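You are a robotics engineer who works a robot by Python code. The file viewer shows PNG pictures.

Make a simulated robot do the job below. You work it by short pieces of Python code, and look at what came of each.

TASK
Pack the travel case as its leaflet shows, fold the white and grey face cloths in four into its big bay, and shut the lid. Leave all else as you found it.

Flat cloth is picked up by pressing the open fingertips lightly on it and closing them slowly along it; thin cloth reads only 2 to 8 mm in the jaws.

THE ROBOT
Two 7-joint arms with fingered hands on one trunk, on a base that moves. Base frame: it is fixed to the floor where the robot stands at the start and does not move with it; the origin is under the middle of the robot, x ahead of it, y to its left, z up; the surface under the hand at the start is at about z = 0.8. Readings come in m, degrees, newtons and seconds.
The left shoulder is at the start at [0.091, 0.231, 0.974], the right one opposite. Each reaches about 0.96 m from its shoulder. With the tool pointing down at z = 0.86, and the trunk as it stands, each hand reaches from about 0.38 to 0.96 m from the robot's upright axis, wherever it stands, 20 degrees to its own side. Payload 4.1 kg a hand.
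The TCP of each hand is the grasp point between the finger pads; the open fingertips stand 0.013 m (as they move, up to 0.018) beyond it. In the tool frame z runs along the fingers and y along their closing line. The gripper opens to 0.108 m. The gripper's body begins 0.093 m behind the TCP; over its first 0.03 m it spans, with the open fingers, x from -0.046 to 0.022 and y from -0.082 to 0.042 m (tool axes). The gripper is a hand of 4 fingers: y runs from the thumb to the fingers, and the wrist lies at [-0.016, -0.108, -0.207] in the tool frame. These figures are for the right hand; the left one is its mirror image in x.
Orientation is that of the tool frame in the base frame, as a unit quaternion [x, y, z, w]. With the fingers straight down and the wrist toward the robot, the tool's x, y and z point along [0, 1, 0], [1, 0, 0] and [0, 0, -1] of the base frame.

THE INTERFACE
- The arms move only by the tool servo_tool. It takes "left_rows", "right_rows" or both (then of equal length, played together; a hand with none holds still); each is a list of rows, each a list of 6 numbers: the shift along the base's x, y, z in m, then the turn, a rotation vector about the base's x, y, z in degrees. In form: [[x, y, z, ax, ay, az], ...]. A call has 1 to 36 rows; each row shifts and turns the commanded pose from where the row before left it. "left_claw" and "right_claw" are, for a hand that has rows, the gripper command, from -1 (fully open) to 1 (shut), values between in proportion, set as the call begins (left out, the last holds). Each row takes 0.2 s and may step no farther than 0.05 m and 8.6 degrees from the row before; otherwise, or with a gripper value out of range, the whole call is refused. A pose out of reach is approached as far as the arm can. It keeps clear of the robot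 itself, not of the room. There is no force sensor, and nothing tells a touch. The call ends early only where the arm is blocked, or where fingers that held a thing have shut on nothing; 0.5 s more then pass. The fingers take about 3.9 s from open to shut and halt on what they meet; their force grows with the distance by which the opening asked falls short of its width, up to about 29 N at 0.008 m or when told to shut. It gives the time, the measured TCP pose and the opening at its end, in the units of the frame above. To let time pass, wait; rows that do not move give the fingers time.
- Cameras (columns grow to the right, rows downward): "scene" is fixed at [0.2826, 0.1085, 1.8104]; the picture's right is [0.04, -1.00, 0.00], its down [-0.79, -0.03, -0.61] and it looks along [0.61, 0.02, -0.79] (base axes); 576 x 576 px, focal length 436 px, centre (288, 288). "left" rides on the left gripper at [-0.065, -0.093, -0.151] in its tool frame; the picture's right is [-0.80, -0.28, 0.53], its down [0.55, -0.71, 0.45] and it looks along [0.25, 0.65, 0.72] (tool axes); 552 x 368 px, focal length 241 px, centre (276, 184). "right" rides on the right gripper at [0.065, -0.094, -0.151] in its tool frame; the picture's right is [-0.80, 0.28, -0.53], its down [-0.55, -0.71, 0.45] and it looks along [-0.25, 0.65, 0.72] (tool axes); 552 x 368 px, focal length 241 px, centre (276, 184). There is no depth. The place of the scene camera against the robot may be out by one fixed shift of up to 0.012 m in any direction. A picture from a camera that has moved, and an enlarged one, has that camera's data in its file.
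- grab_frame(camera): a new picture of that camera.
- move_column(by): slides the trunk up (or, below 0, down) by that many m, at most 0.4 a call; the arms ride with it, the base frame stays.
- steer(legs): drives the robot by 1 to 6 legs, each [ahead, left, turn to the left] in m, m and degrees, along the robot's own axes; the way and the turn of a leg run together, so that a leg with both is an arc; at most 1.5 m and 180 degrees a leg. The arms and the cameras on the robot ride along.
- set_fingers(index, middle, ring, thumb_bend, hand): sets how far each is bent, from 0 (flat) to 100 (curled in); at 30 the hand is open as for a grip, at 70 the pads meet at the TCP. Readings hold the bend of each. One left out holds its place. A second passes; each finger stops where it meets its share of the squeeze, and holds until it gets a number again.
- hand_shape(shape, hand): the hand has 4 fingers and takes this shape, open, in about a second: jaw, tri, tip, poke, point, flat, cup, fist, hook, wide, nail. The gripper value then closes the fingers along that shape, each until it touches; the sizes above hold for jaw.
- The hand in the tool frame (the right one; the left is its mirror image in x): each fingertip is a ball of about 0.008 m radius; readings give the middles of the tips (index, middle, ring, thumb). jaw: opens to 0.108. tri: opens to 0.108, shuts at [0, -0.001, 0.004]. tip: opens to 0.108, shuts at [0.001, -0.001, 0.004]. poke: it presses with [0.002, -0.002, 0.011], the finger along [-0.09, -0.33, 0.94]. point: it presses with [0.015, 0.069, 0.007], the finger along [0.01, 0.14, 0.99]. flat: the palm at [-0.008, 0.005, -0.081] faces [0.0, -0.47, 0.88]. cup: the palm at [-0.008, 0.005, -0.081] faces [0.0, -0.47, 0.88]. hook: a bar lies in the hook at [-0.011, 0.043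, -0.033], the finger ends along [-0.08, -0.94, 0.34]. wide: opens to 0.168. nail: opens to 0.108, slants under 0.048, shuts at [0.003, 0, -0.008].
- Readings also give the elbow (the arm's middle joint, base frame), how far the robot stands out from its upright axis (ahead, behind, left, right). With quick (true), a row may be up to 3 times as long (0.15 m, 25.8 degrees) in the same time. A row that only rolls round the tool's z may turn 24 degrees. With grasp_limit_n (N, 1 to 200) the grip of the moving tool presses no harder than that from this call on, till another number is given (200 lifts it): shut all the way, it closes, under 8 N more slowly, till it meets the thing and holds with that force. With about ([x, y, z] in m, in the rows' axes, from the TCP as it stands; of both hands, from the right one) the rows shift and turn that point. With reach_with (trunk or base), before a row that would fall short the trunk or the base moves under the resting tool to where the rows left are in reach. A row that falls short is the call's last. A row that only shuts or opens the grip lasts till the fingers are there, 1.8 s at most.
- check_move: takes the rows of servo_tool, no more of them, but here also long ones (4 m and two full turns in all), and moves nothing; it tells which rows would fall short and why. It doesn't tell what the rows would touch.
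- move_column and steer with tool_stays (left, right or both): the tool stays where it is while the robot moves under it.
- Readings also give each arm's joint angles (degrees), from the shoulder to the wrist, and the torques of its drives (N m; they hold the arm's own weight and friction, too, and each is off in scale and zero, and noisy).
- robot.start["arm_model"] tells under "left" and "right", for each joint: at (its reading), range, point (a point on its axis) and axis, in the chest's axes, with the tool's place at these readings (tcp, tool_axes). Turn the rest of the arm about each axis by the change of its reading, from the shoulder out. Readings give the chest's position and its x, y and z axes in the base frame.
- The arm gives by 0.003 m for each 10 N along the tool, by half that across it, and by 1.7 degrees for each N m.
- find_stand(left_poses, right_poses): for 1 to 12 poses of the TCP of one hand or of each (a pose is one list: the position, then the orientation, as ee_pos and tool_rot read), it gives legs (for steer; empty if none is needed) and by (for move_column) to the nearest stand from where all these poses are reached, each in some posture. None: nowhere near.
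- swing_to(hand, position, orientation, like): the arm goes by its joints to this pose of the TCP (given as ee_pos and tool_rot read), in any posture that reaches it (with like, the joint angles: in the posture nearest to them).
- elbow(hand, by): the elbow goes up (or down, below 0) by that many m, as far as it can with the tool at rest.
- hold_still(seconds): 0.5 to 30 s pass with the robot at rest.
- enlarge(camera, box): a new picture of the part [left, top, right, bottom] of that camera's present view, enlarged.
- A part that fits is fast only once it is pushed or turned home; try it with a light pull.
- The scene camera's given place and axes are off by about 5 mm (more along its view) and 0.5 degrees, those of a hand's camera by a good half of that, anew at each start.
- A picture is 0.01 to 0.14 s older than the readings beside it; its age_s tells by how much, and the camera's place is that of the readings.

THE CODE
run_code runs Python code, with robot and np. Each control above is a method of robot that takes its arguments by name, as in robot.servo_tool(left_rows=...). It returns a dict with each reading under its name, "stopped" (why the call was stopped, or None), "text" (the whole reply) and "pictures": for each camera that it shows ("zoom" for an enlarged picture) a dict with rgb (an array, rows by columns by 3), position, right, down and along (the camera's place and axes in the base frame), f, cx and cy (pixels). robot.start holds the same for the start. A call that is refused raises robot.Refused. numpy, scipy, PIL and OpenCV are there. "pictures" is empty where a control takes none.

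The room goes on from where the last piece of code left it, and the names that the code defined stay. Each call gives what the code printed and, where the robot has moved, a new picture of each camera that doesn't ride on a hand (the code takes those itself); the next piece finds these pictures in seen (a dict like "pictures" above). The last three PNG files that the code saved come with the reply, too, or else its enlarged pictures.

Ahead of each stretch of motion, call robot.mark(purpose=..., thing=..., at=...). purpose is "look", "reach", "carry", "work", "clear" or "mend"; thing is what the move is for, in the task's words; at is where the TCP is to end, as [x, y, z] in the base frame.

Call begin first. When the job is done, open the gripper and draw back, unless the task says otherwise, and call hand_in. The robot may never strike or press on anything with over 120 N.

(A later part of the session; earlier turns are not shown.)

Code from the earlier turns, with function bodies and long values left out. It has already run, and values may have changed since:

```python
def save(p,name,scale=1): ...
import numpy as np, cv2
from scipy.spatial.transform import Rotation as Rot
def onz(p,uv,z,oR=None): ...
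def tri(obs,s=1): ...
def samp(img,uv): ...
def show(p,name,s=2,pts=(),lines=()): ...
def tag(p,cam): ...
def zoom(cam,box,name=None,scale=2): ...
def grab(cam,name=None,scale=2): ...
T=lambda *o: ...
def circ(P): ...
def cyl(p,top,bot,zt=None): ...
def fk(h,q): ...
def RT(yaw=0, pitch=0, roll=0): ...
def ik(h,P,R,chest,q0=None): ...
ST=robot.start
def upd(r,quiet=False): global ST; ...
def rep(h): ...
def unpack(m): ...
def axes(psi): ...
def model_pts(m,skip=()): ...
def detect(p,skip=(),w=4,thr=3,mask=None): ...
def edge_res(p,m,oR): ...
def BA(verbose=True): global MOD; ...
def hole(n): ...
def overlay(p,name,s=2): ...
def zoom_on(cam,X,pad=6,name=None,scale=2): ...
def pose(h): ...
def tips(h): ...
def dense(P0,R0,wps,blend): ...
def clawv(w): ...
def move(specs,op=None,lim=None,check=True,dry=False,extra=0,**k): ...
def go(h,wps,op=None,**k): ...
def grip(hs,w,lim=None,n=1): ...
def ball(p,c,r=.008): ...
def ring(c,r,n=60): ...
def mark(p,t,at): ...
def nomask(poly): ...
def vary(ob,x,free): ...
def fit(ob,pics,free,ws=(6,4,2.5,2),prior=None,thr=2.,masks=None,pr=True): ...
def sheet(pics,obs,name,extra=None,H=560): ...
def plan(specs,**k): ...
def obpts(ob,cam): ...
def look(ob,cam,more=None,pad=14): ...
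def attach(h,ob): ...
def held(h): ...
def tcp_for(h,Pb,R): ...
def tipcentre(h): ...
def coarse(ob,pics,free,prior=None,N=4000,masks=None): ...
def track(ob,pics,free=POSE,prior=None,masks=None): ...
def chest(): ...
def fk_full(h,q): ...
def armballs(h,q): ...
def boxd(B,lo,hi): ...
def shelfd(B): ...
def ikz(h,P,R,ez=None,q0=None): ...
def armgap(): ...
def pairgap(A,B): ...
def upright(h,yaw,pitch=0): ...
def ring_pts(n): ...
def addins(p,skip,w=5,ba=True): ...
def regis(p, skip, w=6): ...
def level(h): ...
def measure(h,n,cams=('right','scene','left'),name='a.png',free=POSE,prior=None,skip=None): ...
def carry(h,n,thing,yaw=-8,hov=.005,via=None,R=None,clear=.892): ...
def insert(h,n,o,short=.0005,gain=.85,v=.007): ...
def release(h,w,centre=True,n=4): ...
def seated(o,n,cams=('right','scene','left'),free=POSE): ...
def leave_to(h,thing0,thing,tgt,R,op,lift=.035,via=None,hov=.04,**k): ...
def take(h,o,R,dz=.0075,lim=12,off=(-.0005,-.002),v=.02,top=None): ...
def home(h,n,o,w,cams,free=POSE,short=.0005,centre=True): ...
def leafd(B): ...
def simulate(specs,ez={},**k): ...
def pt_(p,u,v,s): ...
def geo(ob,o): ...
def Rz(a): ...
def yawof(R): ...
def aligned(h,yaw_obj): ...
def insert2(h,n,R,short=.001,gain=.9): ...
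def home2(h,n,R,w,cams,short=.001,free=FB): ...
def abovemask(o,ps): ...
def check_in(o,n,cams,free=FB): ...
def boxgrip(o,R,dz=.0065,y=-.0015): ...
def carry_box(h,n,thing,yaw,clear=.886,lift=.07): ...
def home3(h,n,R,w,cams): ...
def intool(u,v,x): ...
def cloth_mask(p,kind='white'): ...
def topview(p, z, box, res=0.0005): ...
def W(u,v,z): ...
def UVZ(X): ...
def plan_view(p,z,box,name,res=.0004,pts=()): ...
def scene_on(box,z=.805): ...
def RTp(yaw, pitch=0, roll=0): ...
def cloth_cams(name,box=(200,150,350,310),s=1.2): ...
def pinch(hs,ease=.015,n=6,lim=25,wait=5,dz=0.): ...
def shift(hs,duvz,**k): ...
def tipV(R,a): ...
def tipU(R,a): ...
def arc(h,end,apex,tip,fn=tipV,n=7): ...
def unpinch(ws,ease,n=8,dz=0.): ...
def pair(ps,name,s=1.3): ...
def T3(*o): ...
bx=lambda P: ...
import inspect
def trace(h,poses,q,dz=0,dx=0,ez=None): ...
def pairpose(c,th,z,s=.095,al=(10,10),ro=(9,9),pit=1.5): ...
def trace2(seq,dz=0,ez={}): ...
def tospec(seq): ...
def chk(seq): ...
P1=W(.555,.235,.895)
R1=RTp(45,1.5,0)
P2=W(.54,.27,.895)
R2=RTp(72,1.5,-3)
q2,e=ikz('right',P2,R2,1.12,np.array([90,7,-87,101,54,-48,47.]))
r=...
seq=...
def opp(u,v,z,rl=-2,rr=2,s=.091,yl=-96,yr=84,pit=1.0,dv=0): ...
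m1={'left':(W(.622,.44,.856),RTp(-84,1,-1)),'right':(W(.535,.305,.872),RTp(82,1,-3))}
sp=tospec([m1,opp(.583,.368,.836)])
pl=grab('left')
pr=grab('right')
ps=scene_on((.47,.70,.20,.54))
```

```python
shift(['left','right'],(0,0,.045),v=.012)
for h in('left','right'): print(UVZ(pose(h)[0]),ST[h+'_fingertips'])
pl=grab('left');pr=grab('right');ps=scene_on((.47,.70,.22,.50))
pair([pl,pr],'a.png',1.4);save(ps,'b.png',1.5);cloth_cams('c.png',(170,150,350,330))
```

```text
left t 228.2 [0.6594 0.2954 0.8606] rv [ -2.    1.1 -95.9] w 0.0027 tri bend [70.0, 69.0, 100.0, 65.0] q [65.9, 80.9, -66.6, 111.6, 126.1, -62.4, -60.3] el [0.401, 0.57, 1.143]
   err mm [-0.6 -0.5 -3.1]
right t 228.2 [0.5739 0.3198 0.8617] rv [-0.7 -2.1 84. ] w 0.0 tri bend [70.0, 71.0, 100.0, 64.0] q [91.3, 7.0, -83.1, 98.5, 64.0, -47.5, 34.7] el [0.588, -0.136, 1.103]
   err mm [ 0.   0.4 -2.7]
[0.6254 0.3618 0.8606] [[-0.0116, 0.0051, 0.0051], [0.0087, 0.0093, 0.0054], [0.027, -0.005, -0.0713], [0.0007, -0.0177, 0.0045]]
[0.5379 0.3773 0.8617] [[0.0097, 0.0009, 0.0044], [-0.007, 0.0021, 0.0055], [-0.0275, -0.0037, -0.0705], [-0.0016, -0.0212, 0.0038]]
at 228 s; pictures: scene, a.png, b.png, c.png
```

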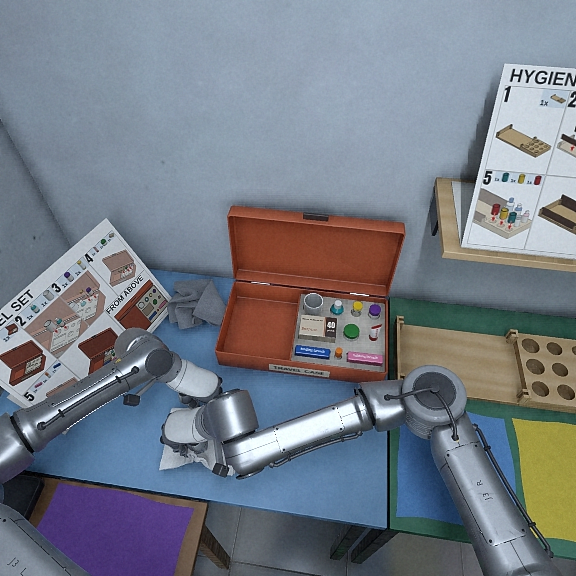

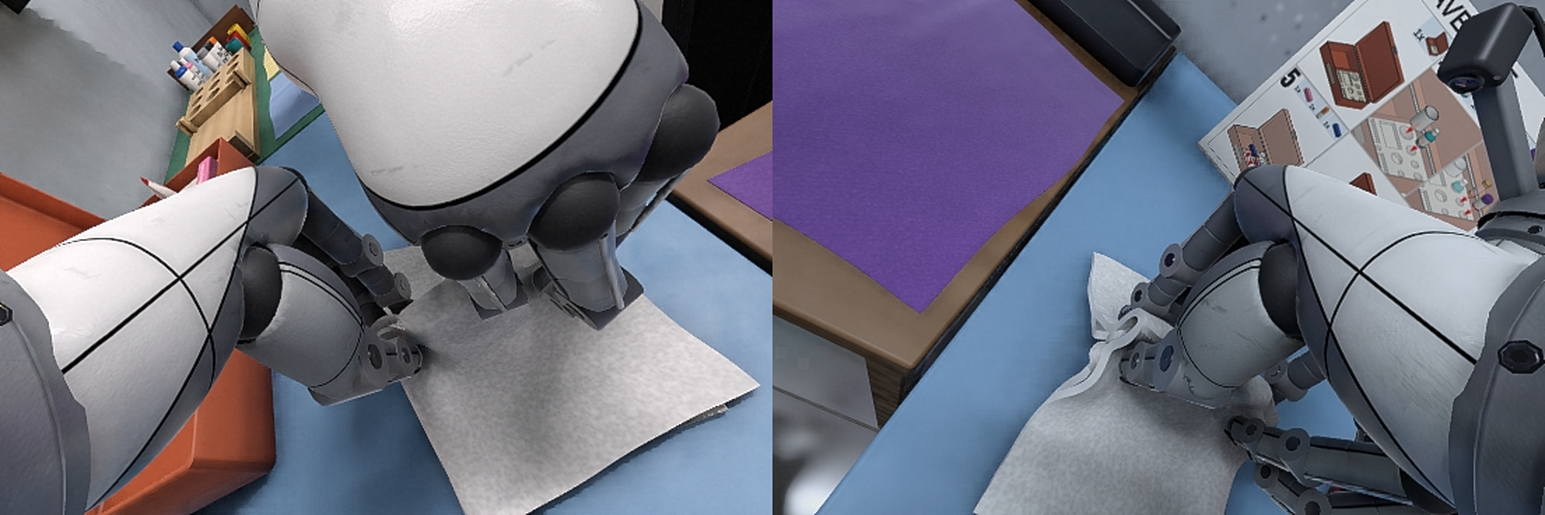

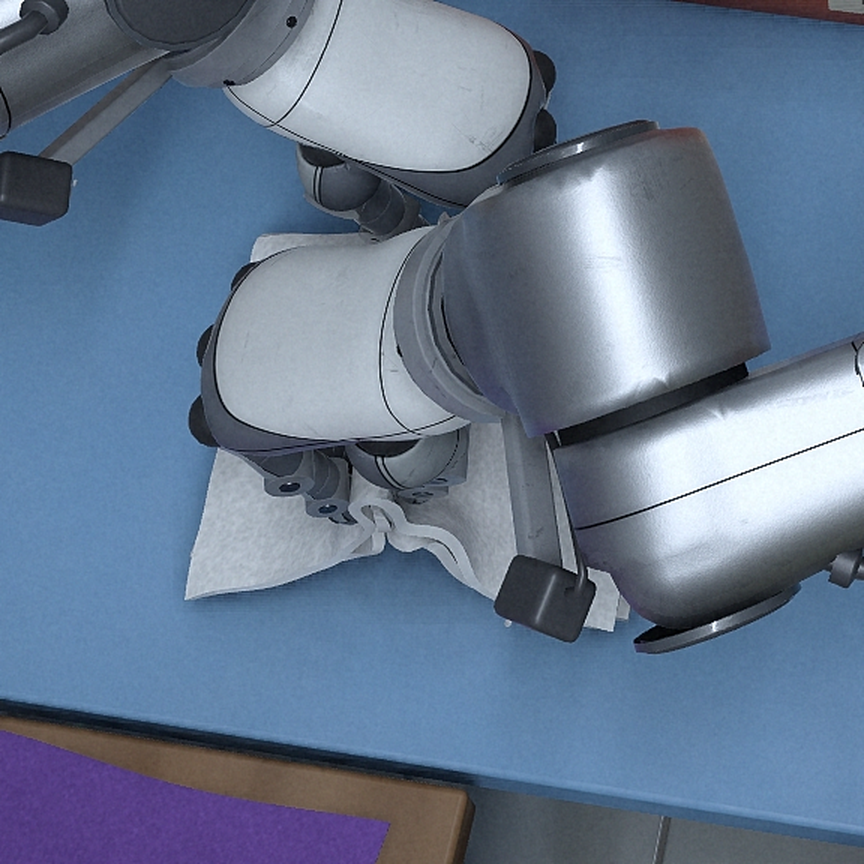

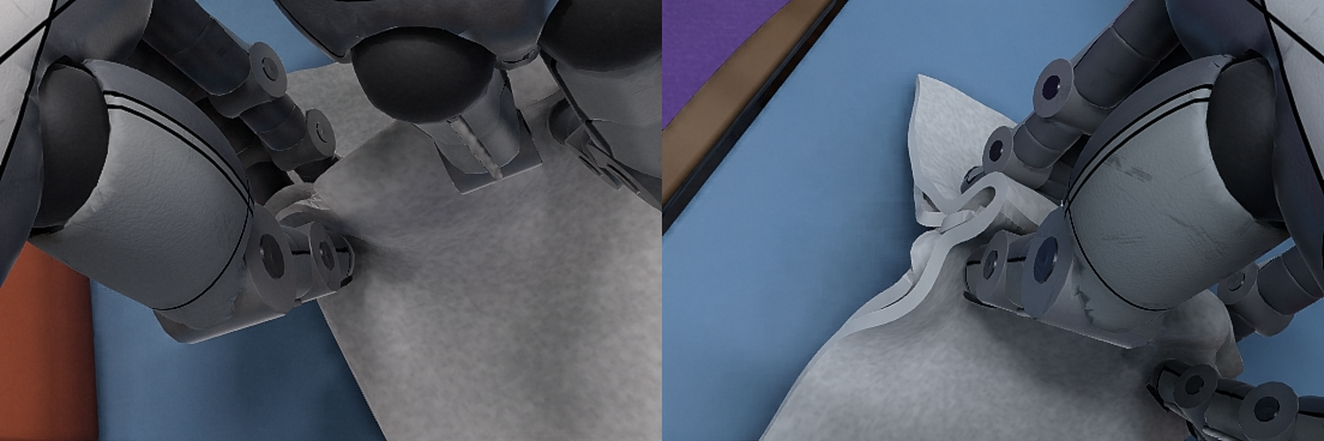

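```python
mark('carry','white face cloth',W(.872,.285,.97))
shift(['left','right'],{'left':(.012,-.003,.105),'right':(.010,-.003,.104)},v=.02)
for h in('left','right'): print(UVZ(pose(h)[0]),ST[h+'_fingertips'])
pl=grab('left');pr=grab('right');ps=scene_on((.47,.75,.22,.52),.85)
pair([pl,pr],'a.png',1.4);save(ps,'b.png',1.5);cloth_cams('c.png',(170,150,350,330))
```

```text
left t 230.1 [0.6714 0.2908 0.966 ] rv [ -2.2   1.1 -96. ] w 0.0027 tri bend [70.0, 69.0, 100.0, 65.0] q [75.0, 82.2, -62.1, 108.4, 132.6, -72.3, -55.3] el [0.403, 0.564, 1.18]
   err mm [ 0.4 -0.4  0.4]
right t 230.1 [0.584  0.3158 0.966 ] rv [-0.7 -2.1 84. ] w 0.0 tri bend [70.0, 71.0, 100.0, 64.0] q [99.6, 10.8, -74.3, 98.8, 77.0, -52.7, 29.7] el [0.587, -0.143, 1.169]
   err mm [0.5 0.  0.3]
[0.6378 0.3585 0.966 ] [[-0.0116, 0.0051, 0.0051], [0.0087, 0.0093, 0.0054], [0.027, -0.005, -0.0713], [0.0007, -0.0177, 0.0045]]
[0.5483 0.3743 0.966 ] [[0.0097, 0.0009, 0.0044], [-0.007, 0.0021, 0.0055], [-0.0275, -0.0037, -0.0705], [-0.0016, -0.0212, 0.0038]]
at 233 s; pictures: scene, a.png, b.png, c.png
```

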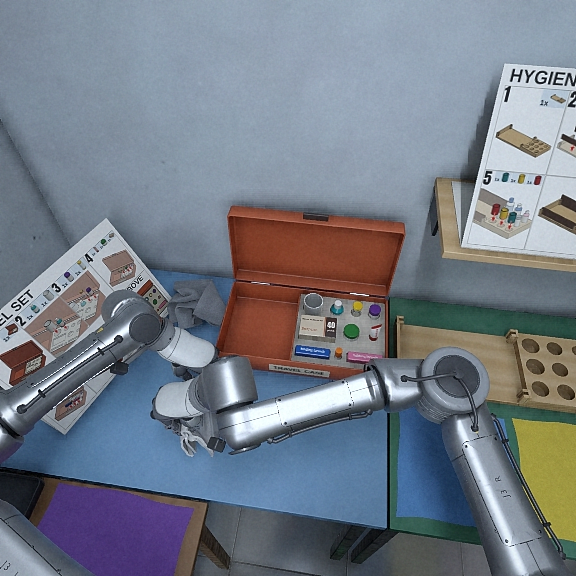

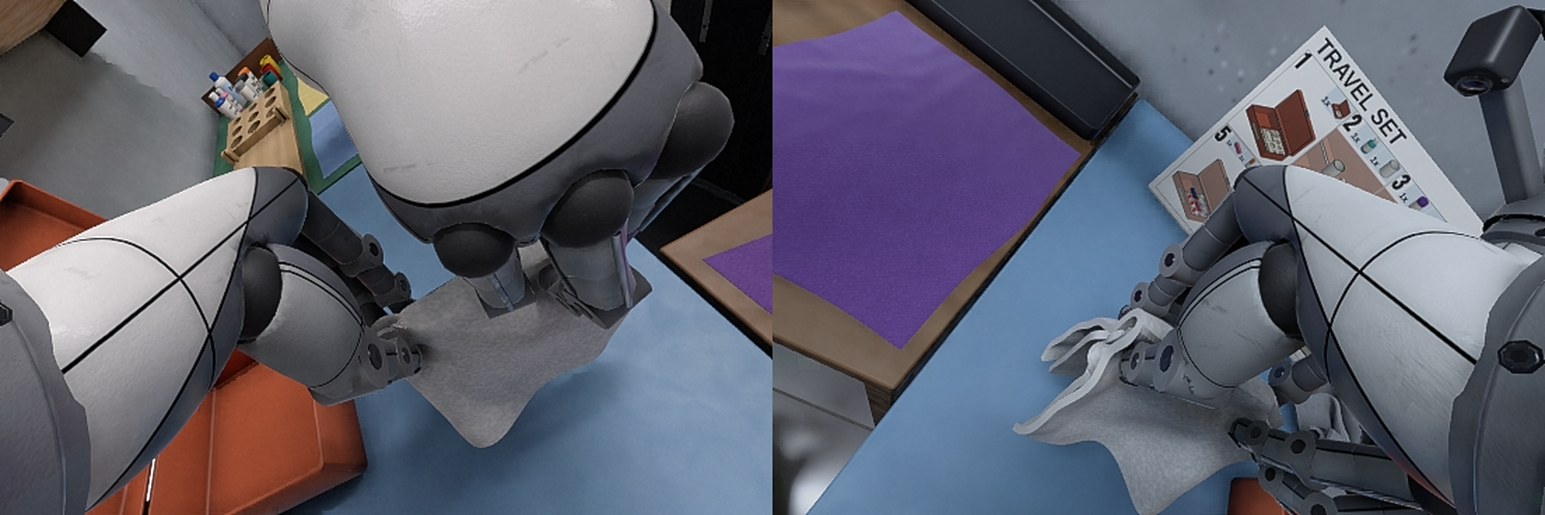

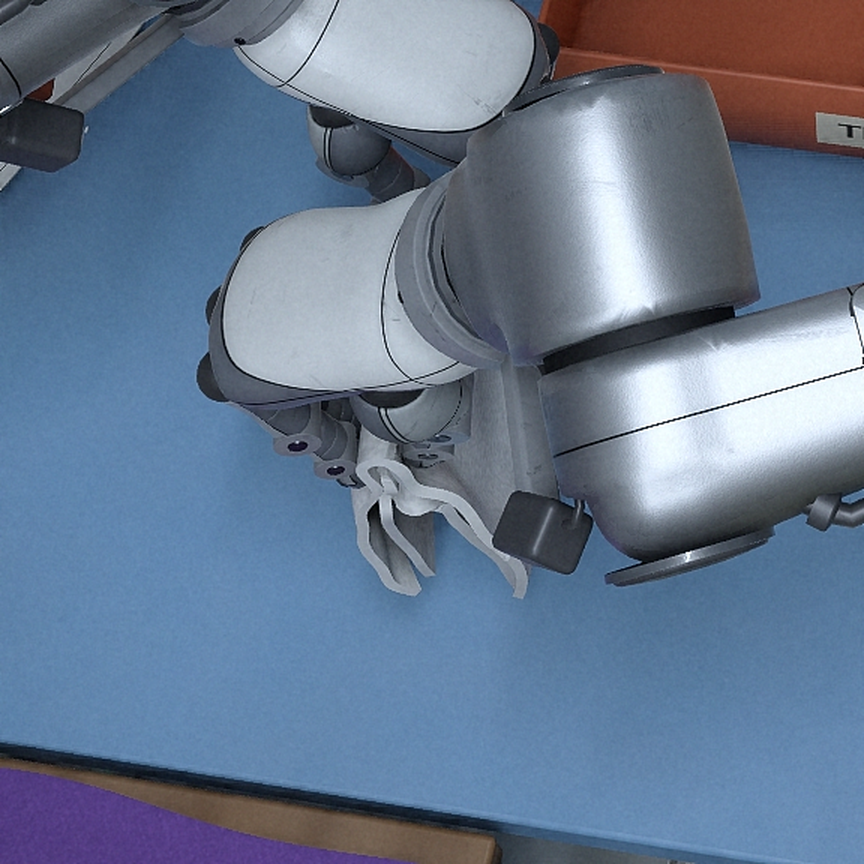

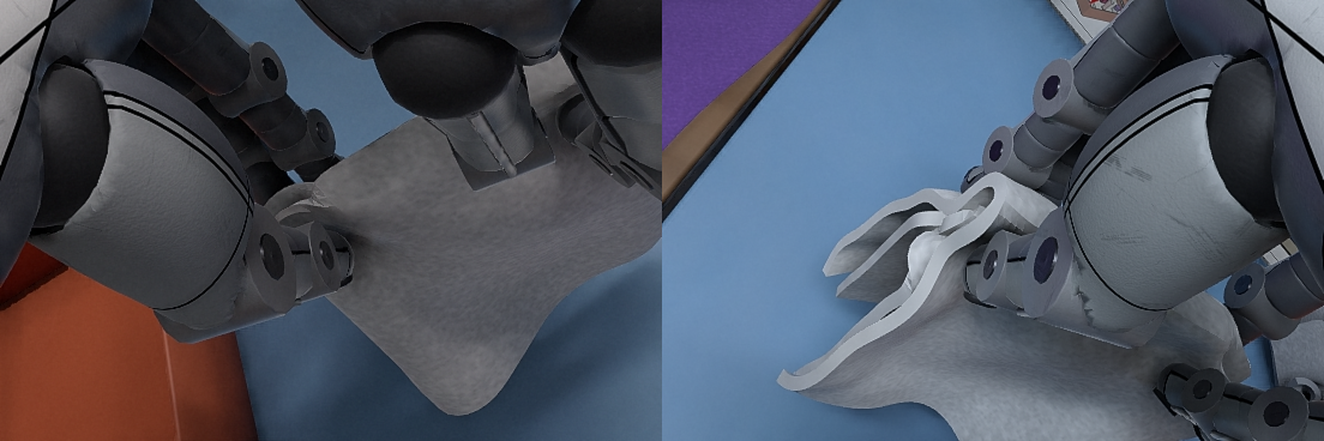

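```python
ca,cb=cloth_cams('c.png',(170,150,350,330))
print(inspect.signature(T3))
for n_,s_,r_ in[('right near',(520,597),(120,380)),('left outer near',(415,594),(164,273)),('left inner near',(432,575),(176,297)),('hump top',(380,460),(332,175))]:
    X=tri([(ps,s_[0]/1.5,s_[1]/1.5),(cb,r_[0]/1.2,r_[1]/1.2)]);print(n_,X, UVZ(X[0]) if isinstance(X,tuple) else UVZ(X))
zl=zoom('left',[230,170,500,350],'a.png',2);zr=zoom('right',[150,190,420,368],'b.png',2)
```

```text
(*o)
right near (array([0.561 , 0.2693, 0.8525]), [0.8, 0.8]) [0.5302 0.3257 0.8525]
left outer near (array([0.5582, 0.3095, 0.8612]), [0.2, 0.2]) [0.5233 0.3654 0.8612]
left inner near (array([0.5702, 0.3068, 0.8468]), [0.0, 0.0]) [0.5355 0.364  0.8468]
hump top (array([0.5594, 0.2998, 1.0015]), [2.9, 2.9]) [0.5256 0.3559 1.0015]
at 233 s; pictures: c.png, a.png, b.png
```

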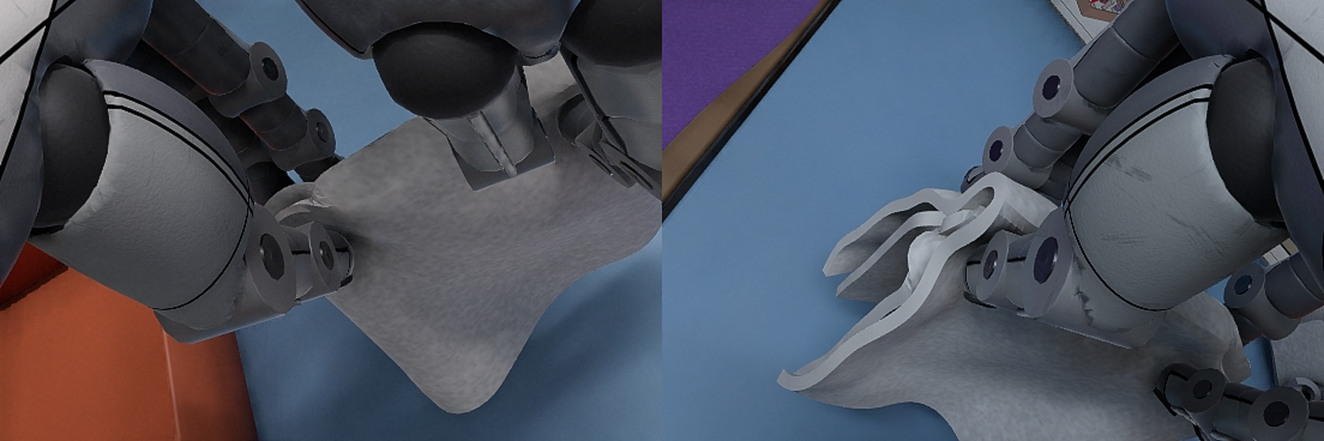

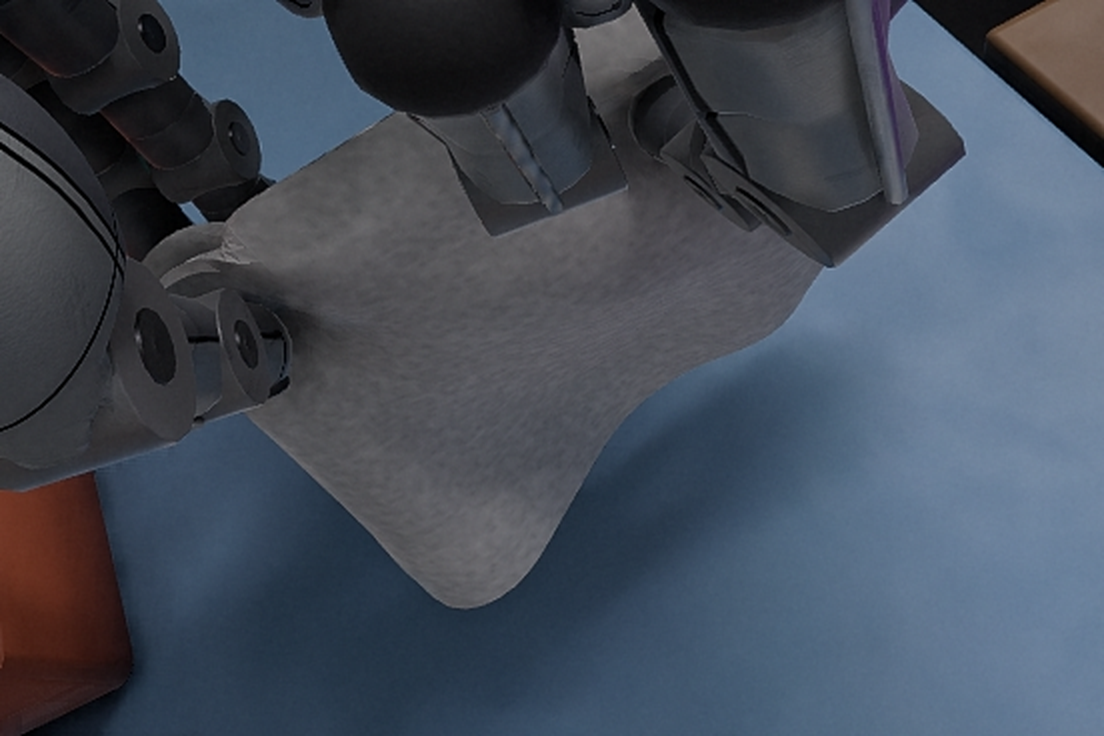

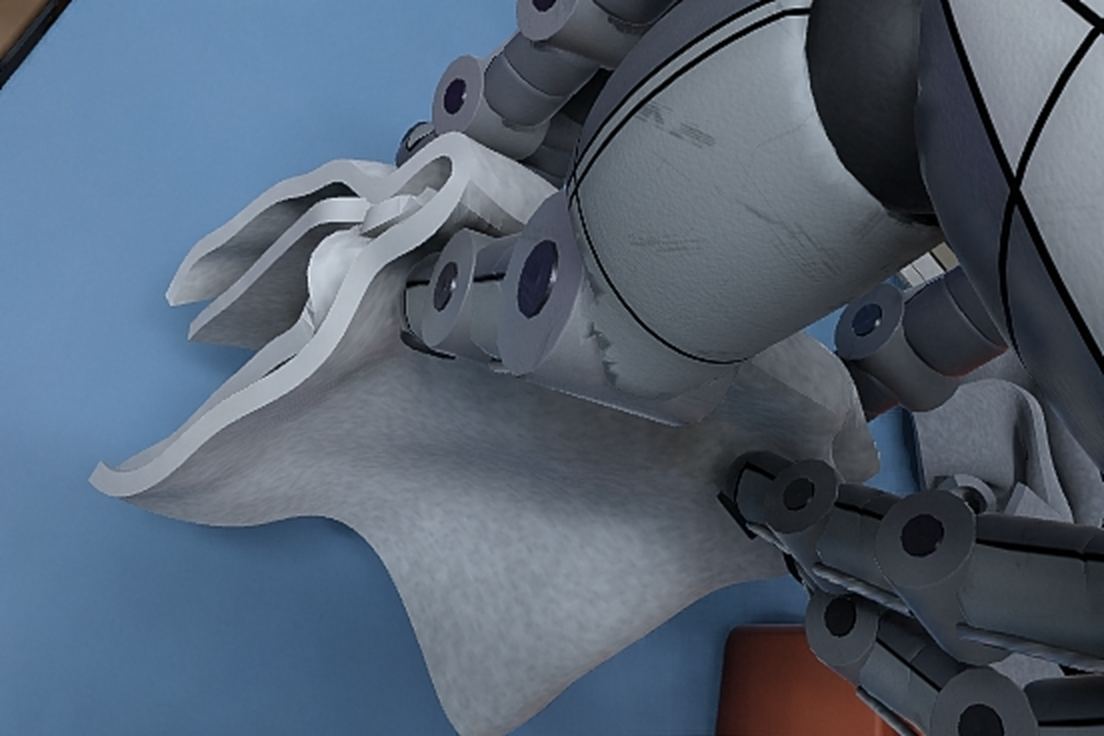

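```python
def along_ray(p,uv,L,vr,zr_):
    out=[]
    for z in np.arange(.83,.95,.001):
        X=UVZ(onz(p,np.array(uv,float),z));out.append((abs(np.hypot(X[1]-vr,z-zr_)-L),X))
    return min(out,key=lambda t:t[0])[1]
for nm,p,uvs in[('right half',zr,[(100,480),(210,525),(320,515),(390,570),(440,700),(520,720),(720,588),(785,578)]),('left half',zl,[(250,412),(370,540),(468,607),(540,555),(620,420),(700,365),(790,315),(820,265)])]:
    for uv in uvs: print(nm,uv,along_ray(p,np.array(uv)/2,.108,.365,.96))
zr2=zoom('right',[250,250,450,368],'b.png',2);save(grab('right'),'a.png',2)
```

```text
right half (100, 480) [0.5292 0.325  0.86  ]
right half (210, 525) [0.5569 0.3265 0.859 ]
right half (320, 515) [0.5832 0.3393 0.855 ]
right half (390, 570) [0.6058 0.335  0.856 ]
right half (440, 700) [0.6244 0.3134 0.865 ]
right half (520, 720) [0.649  0.3167 0.863 ]
right half (720, 588) [0.7179 0.3711 0.852 ]
right half (785, 578) [0.7429 0.3829 0.854 ]
left half (250, 412) [0.683  0.3422 0.854 ]
left half (370, 540) [0.6631 0.3864 0.854 ]
left half (468, 607) [0.6444 0.4099 0.862 ]
left half (540, 555) [0.6245 0.4062 0.86  ]
left half (620, 420) [0.5938 0.3868 0.854 ]
left half (700, 365) [0.5714 0.3837 0.854 ]
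left half (790, 315) [0.5483 0.3823 0.853 ]
left half (820, 265) [0.5362 0.3755 0.853 ]
at 233 s; pictures: b.png, a.png
```

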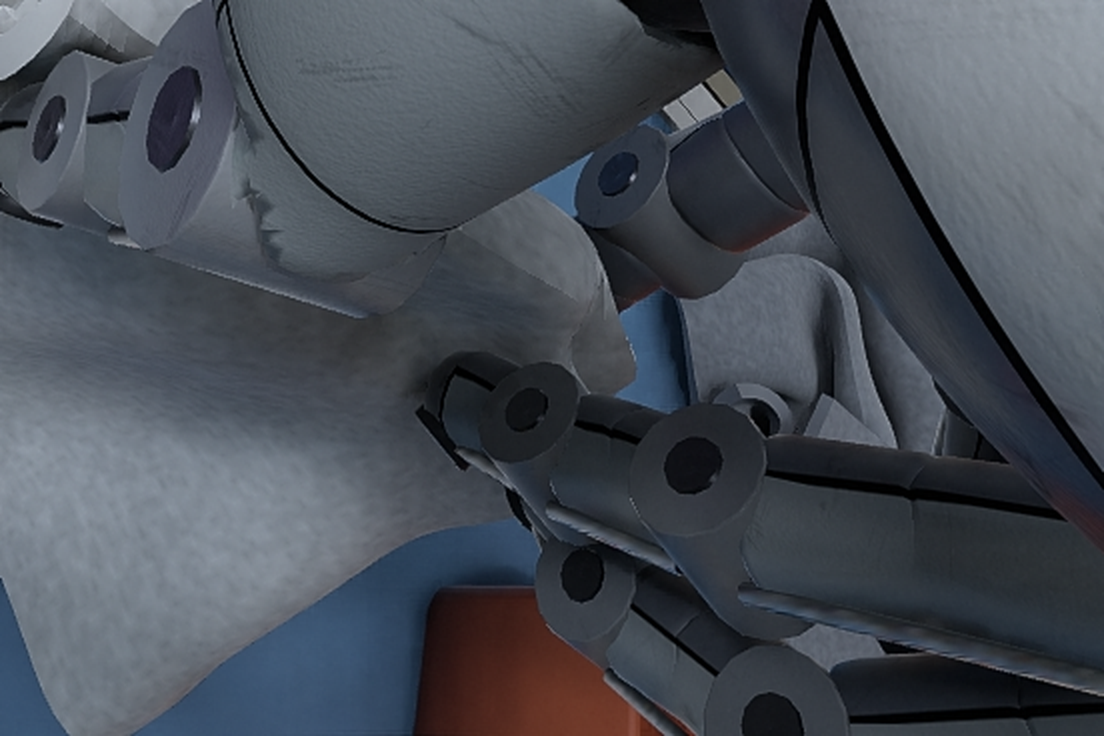

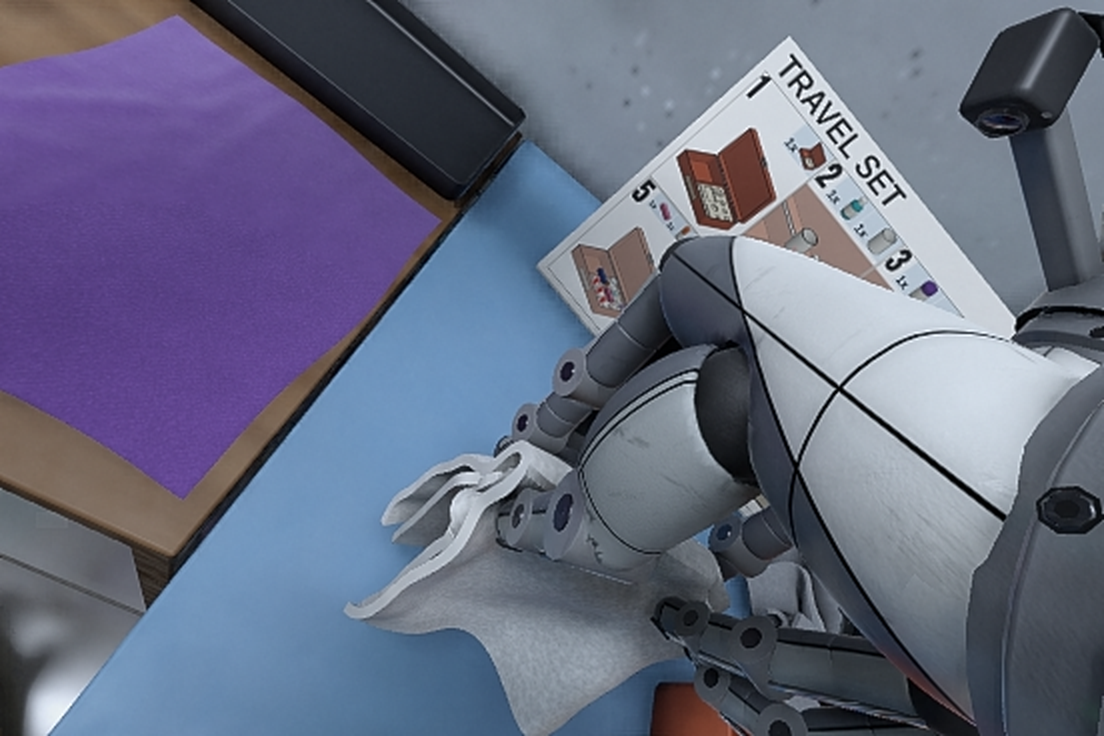

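```python
P,R=pose('right')
for n_,s_,r_ in[('index PIP',(297,445),(390,87)),('index DIP',(336,470),(334,150)),('thumb IP',(444,438),(380,265)),('thumb DIP',(427,456),(329,265))]:
    X=tri([(ps,s_[0]/1.5,s_[1]/1.5),(cb,r_[0]/1.2,r_[1]/1.2)]);print(n_,X[1],(R.T@(X[0]-P)).round(3))
def opp2(u,v,z,rl=4,rr=8,s=.0895,tl=0):
    d=opp(u,v,z,rl,rr,s,dv=.008)
    return {h:(d[h][0],tipU(d[h][1],tl)) for h in d}
seq=[opp2(.70,.40,.99,2,6),opp2(.80,.435,.985,6,10),opp2(.86,.44,.965,10,14),opp2(.86,.37,.935,8,12),opp2(.86,.30,.885,5,9),opp2(.86,.255,.84,4,8)]
res=trace2(seq);chk(seq)
```

```text
index PIP [0.6, 0.6] [ 0.02   0.011 -0.042]
index DIP [0.6, 0.6] [ 0.02   0.001 -0.018]
thumb IP [1.4, 1.4] [ 0.015 -0.042 -0.056]
thumb DIP [0.6, 0.6] [ 0.011 -0.03  -0.02 ]
0 L [ 79.  69. -62.  82. 129. -82. -65.] 0.0 R [102.   5. -71.  74.  88. -54.   6.] 0.0 gap 0.017 leaf 0.161 shelf 0.215
1 L [ 85.  52. -61.  44. 123. -93. -83.] 0.0 R [107. -16. -55.  21.  91. -59. -32.] 2.0 gap 0.019 leaf 0.101 shelf 0.308
2 L [ 85.  37. -32.  21.  91. -97. -96.] 9.7 R [104. -15. -61.  21.  91. -50. -35.] 14.8 gap 0.016 leaf 0.087 shelf 0.292
3 L [ 84.  31. -33.  21.  91. -95. -91.] 1.9 R [104. -16. -53.   9.  94. -58. -48.] 0.0 gap 0.014 leaf 0.123 shelf 0.278
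4 L [ 79.  27. -33.  30.  91. -92. -82.] 0.0 R [ 102.  -15. -116.    2.  164.  -63.  -59.] 11.1 gap 0.004 leaf 0.165 shelf 0.248
5 L [ 76.  24. -34.  32.  89. -88. -80.] 0.0 R [  97.  -12. -116.    2.  164.  -66.  -64.] 19.4 gap -0.004 leaf 0.191 shelf 0.212
left hand would fall short: row 3, 4 (row 3: the arm is stretched; short by 0.033 m and 2.0 degrees; no clear posture reaches the last pose from here; it does with the base 0.1 m ahead and 0.0 to the left; it does with the tool turned by [-2.0, -15.0, 0.0] degrees about the base axes; with reach_with the robot looks for a place from which the rows are in reach)
right hand would fall short: row 2, 3, 4 (row 2: the arm would meet the robot's body; short by 0.03 m and 1.0 degrees; another posture of the arm reaches the last pose; with reach_with the robot looks for a place from which the rows are in reach)
left fingertips at the last pose, as now bent (base frame): [[0.914, 0.149, 0.834], [0.934, 0.143, 0.836], [0.948, 0.157, 0.912], [0.928, 0.17, 0.835]]
right fingertips at the last pose, as now bent (base frame): [[0.828, 0.179, 0.835], [0.845, 0.179, 0.836], [0.854, 0.17, 0.914], [0.836, 0.156, 0.836]]
at 233 s; pictures: scene
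```

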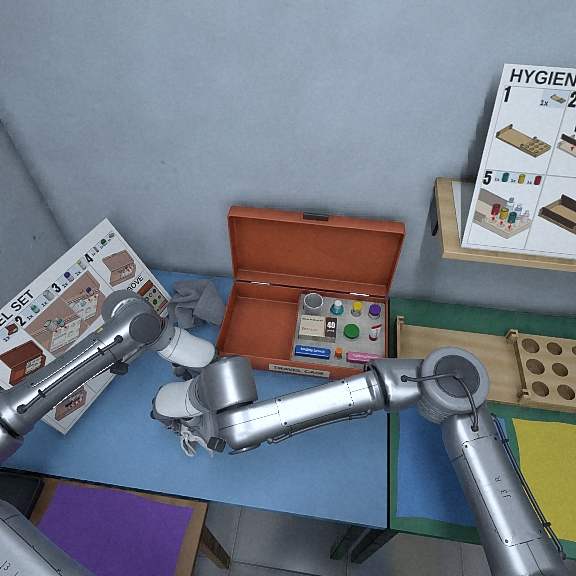

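```python
PC={'left':np.array([0,-.0052,.005]),'right':np.array([0,-.0098,.0045])}
def opp2(u,v,z,rl=4,rr=8,tl=0,s=.0895):
    d=opp(u,v,z,rl,rr,s);o={}
    for h in d:
        R=tipU(d[h][1],tl);o[h]=(d[h][0]-R@PC[h],R)
    return o
for h in PC: P,R=pose(h);print(UVZ(P+R@PC[h]))
seq=[opp2(.68,.38,.99,2,6,12),opp2(.78,.395,.995,7,11,25),opp2(.86,.40,.99,10,14,30),opp2(.86,.40,.96,10,14,30),opp2(.86,.35,.925,9,13,30),opp2(.86,.30,.875,7,11,25),opp2(.86,.255,.838,5,9,8)]
res=trace2(seq);chk(seq)
```

```text
[0.6377 0.3636 0.9609]
[0.5485 0.3646 0.9613]
0 L [ 84.  71. -66.  94. 120. -81. -54.] 0.0 R [ 95.  14. -72.  92.  73. -43.  20.] 0.0 gap 0.017 leaf 0.231 shelf 0.189
1 L [ 90.  56. -71.  74. 107. -86. -62.] 0.0 R [ 90.  13. -71.  80.  72. -29.   8.] 0.0 gap 0.017 leaf 0.223 shelf 0.176
2 L [ 93.  40. -73.  45. 101. -88. -77.] 0.0 R [ 89.   9. -65.  62.  89. -26. -19.] 0.0 gap 0.017 leaf 0.202 shelf 0.173
3 L [ 91.  41. -74.  48. 100. -85. -76.] 0.0 R [ 87.   8. -66.  62.  88. -24. -20.] 0.0 gap 0.017 leaf 0.192 shelf 0.184
4 L [ 89.  38. -75.  52.  99. -82. -69.] 0.0 R [ 81.  15. -68.  72.  86. -23. -18.] 0.0 gap 0.017 leaf 0.227 shelf 0.181
5 L [ 86.  34. -74.  50. 101. -79. -67.] 0.0 R [ 78.  19. -70.  75.  89. -26. -23.] 0.0 gap 0.017 leaf 0.249 shelf 0.189
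6 L [ 81.  30. -65.  41. 110. -77. -75.] 0.0 R [ 82.  19. -75.  73.  91. -39. -21.] 0.0 gap 0.017 leaf 0.223 shelf 0.171
every row is in reach
left fingertips at the last pose, as now bent (base frame): [[0.914, 0.152, 0.835], [0.934, 0.146, 0.837], [0.945, 0.149, 0.915], [0.927, 0.172, 0.84]]
right fingertips at the last pose, as now bent (base frame): [[0.827, 0.181, 0.839], [0.844, 0.18, 0.84], [0.851, 0.161, 0.917], [0.836, 0.158, 0.837]]
at 233 s; pictures: scene
```

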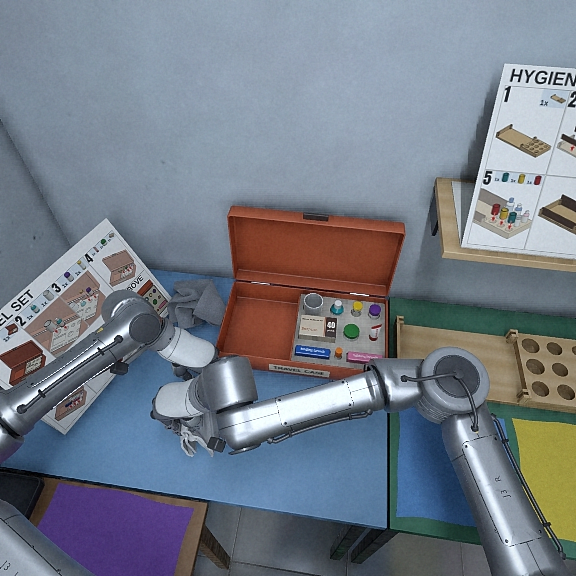

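```python
from scipy.interpolate import PchipInterpolator
def flow(fn,keys,n,dry=False,claw=None,**kw):
    # both hands along one smooth parameter path; the first key is where they stand
    K=np.array(keys,float);d=np.r_[0,np.cumsum(np.maximum(np.linalg.norm(np.diff(K[:,:3],axis=0),axis=1),.004))];f=PchipInterpolator(d/d[-1],K)
    t=np.linspace(0,1,n+1);t=.5*t+.5*(3*t**2-2*t**3);Ps=[fn(*f(x)) for x in t];a={}
    for h in Ps[0]:
        P,R=pose(h);dP=P-Ps[0][h][0];dR=Rot.from_matrix(R@Ps[0][h][1].T).as_rotvec();rows=[]
        for i in range(1,n+1):
            w=max(0,1-2*i/n);P2=Ps[i][h][0]+dP*w;R2=Rot.from_rotvec(dR*w).as_matrix()@Ps[i][h][1]
            rows.append([float(x) for x in np.r_[P2-P,np.degrees(Rot.from_matrix(R2@R.T).as_rotvec())]]);P,R=P2,R2
        a[h+'_rows']=rows
    c=robot.check_move(**a)['text']
    if dry or 'every row is in reach' not in c: print(c);return
    for h,w in (claw or {}).items(): a[h+'_claw']=clawv(w)
    r=robot.servo_tool(**a,**kw);upd(r);print('stopped',r['stopped'])
    for h in Ps[0]: rep(h);print('    uvz',UVZ(pose(h)[0]),ST[h+'_fingertips'])
flow(opp2,[(.593,.364,.961,-2,2,0),(.68,.385,.992,2,6,12),(.78,.40,.997,7,11,25),(.86,.41,.99,10,14,30)],14)
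pl=grab('left');pr=grab('right');ps=scene_on((.75,1.0,.2,.52),.88)
pair([pl,pr],'a.png',1.4);save(ps,'b.png',1.5);ca,cb=cloth_cams('c.png',(170,150,400,368))
```

```text
stopped None
left t 235.9 [0.9416 0.308  0.9918] rv [ 31.1  13.6 -96.3] w 0.0 tri bend [70.0, 70.0, 100.0, 68.0] q [92.0, 41.7, -70.9, 46.5, 99.3, -88.8, -77.0] el [0.578, 0.35, 1.183]
    uvz [0.9048 0.4034 0.9918] [[-0.009, 0.0025, 0.0036], [0.0101, 0.0057, 0.004], [0.027, -0.005, -0.0713], [0.0012, -0.0194, 0.005]]
right t 235.9 [0.8539 0.3297 0.9976] rv [ 11.4 -34.6  78.1] w 0.0 tri bend [70.0, 69.0, 100.0, 65.0] q [90.0, 7.4, -66.2, 60.9, 90.1, -25.4, -19.5] el [0.589, -0.141, 1.106]
    uvz [0.8154 0.416  0.9976] [[0.009, 0.0022, 0.0058], [-0.0057, 0.0045, 0.0068], [-0.0275, -0.0037, -0.0705], [-0.0012, -0.0191, 0.0037]]
at 237 s; pictures: scene, a.png, b.png, c.png
```

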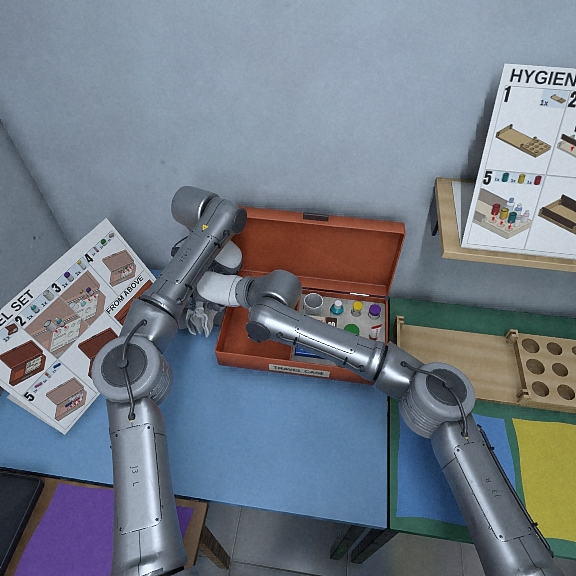

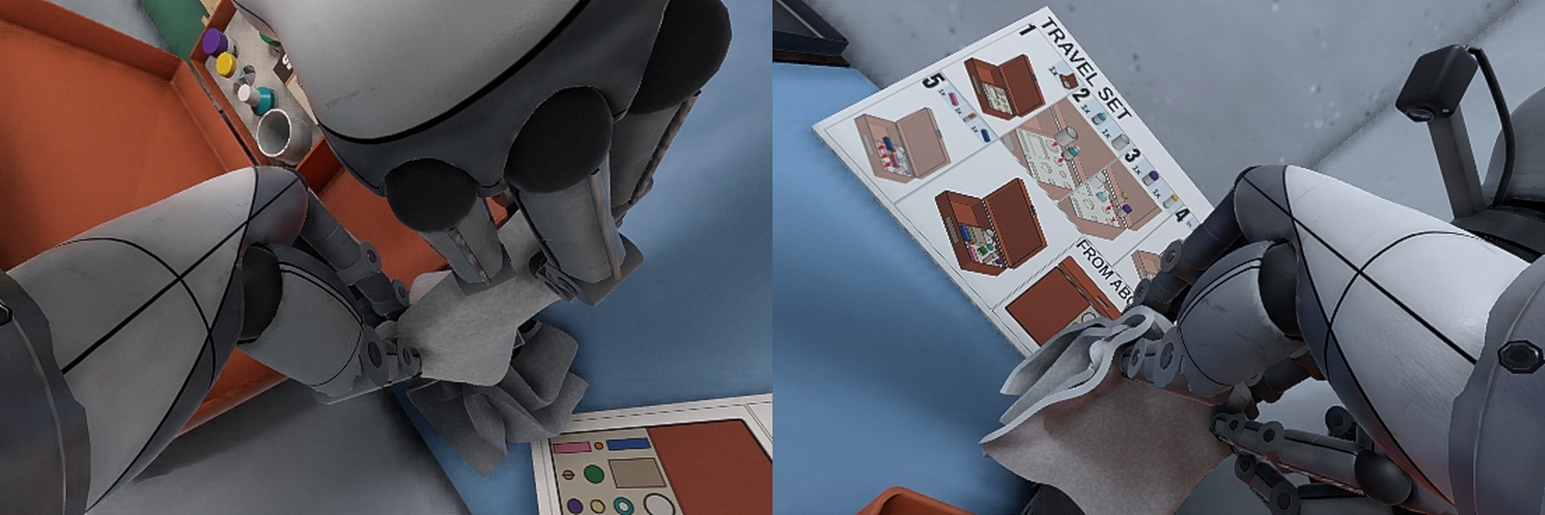

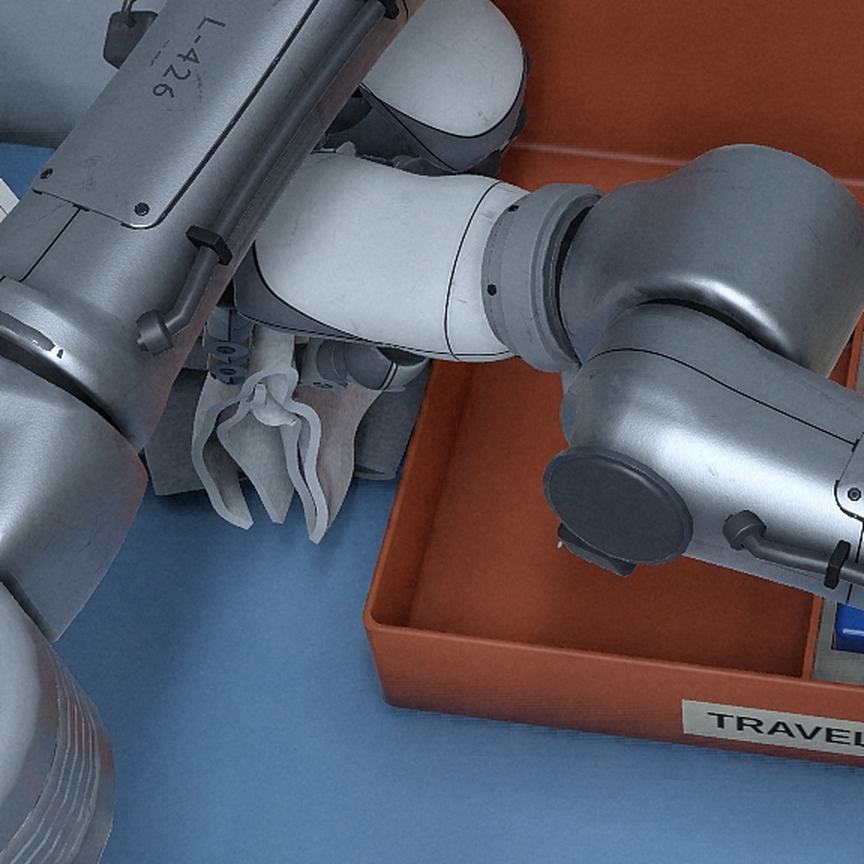

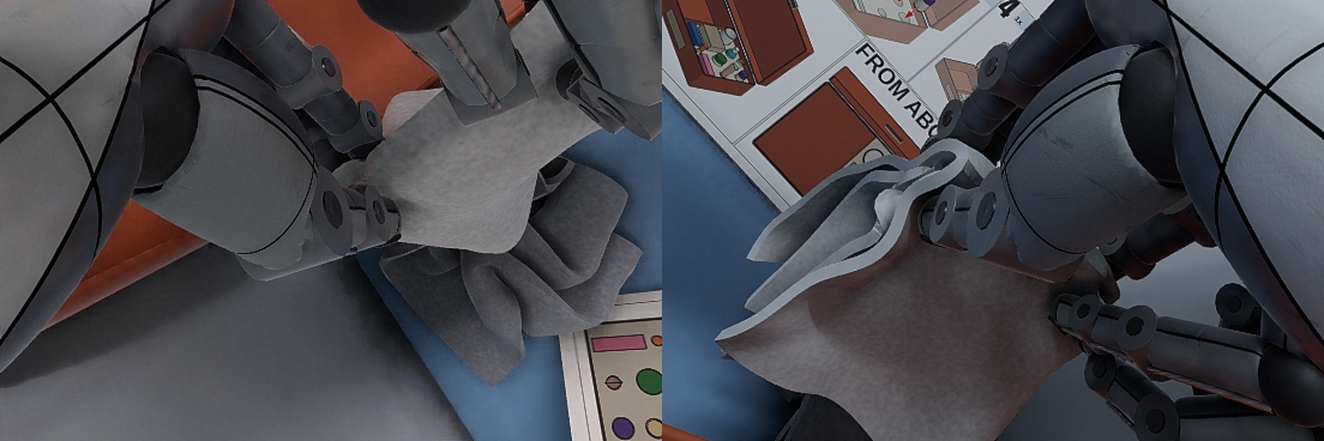

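```python
for n_,s_,r_ in[('right near',(316,543),(56,340)),('left outer near',(248,528),(88,259)),('left inner near',(280,523),(84,306))]:
    X=tri([(ps,s_[0]/1.5,s_[1]/1.5),(cb,r_[0]/1.2,r_[1]/1.2)]);print(n_,X[1],UVZ(X[0]))
gl3=zoom('left',[280,215,430,350],'a.png',2)
zl=zoom('left',[250,160,420,300],'b.png',2)
for uv in[(56,340),(110,385),(165,400),(215,438),(350,430),(400,365)]: print(uv,along_ray(cb,np.array(uv)/1.2,.112,.41,.99))
```

```text
right near [0.8, 0.8] [0.7972 0.4012 0.8871]
left outer near [0.7, 0.7] [0.7913 0.426  0.9024]
left inner near [0.5, 0.5] [0.803  0.4177 0.8892]
(56, 340) [0.8022 0.4085 0.878 ]
(110, 385) [0.8308 0.4014 0.878 ]
(165, 400) [0.8593 0.4055 0.878 ]
(215, 438) [0.8892 0.399  0.879 ]
(350, 430) [0.9979 0.435  0.881 ]
(400, 365) [1.0424 0.4817 0.904 ]
at 237 s; pictures: a.png, b.png
```

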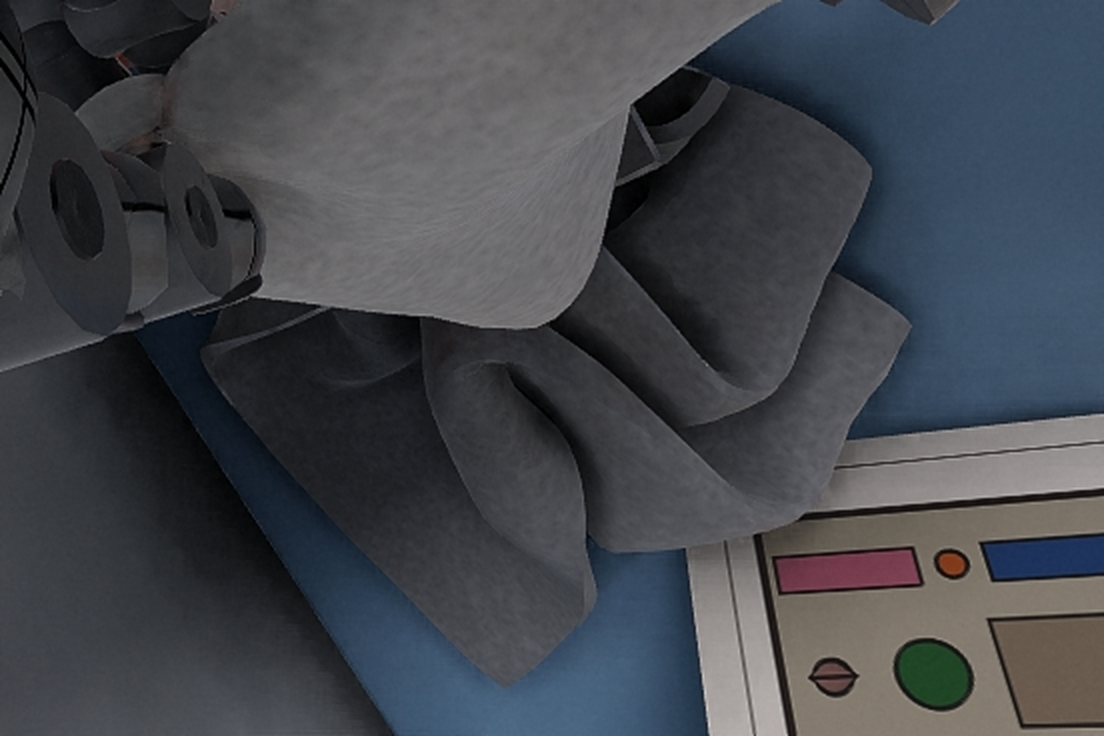

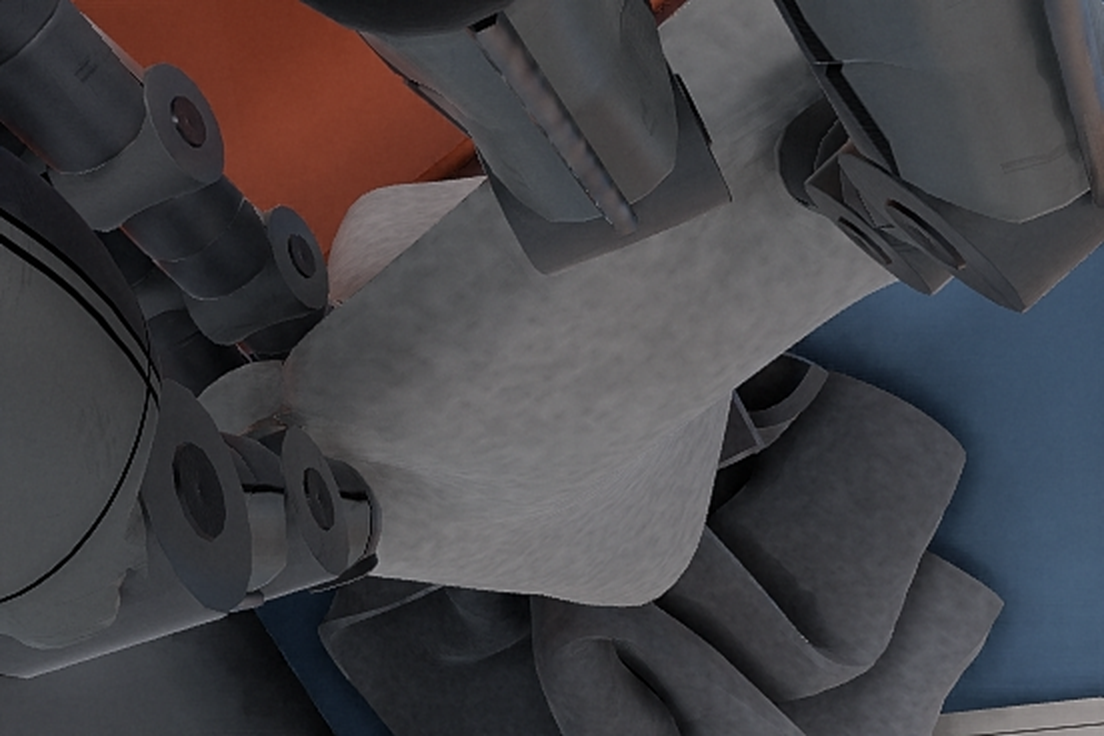

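```python
mark('carry','white face cloth into the big bay',W(.863,.257,.84))
flow(opp2,[(.86,.41,.99,10,14,30),(.862,.404,.957,10,14,30),(.863,.36,.925,9,13,30),(.863,.31,.888,7,11,26),(.863,.275,.858,6,10,19)],14)
pl=grab('left');pr=grab('right');ps=scene_on((.75,1.0,.17,.45),.86)
pair([pl,pr],'a.png',1.4);save(ps,'b.png',1.5);ca,cb=cloth_cams('c.png',(150,150,400,368))
```

```text
stopped None
left t 239.9 [0.9298 0.1729 0.8609] rv [ 20.4   8.8 -95.9] w 0.0 tri bend [69.0, 70.0, 100.0, 69.0] q [83.6, 32.9, -69.6, 50.5, 101.6, -77.5, -66.7] el [0.593, 0.313, 1.109]
    uvz [0.907  0.2678 0.8609] [[-0.0084, 0.0026, 0.0053], [0.0093, 0.0071, 0.0042], [0.027, -0.005, -0.0713], [0.0, -0.0185, 0.0057]]
right t 239.9 [0.8416 0.1971 0.8659] rv [  6.3 -24.1  81. ] w 0.0 tri bend [70.0, 70.0, 100.0, 66.0] q [79.5, 21.3, -73.2, 77.3, 88.3, -28.6, -19.8] el [0.595, -0.251, 1.056]
    uvz [0.8168 0.2828 0.8659] [[0.0085, 0.0017, 0.0033], [-0.0073, 0.004, 0.0071], [-0.0275, -0.0037, -0.0705], [-0.0007, -0.02, 0.0052]]
at 240 s; pictures: scene, a.png, b.png, c.png
```

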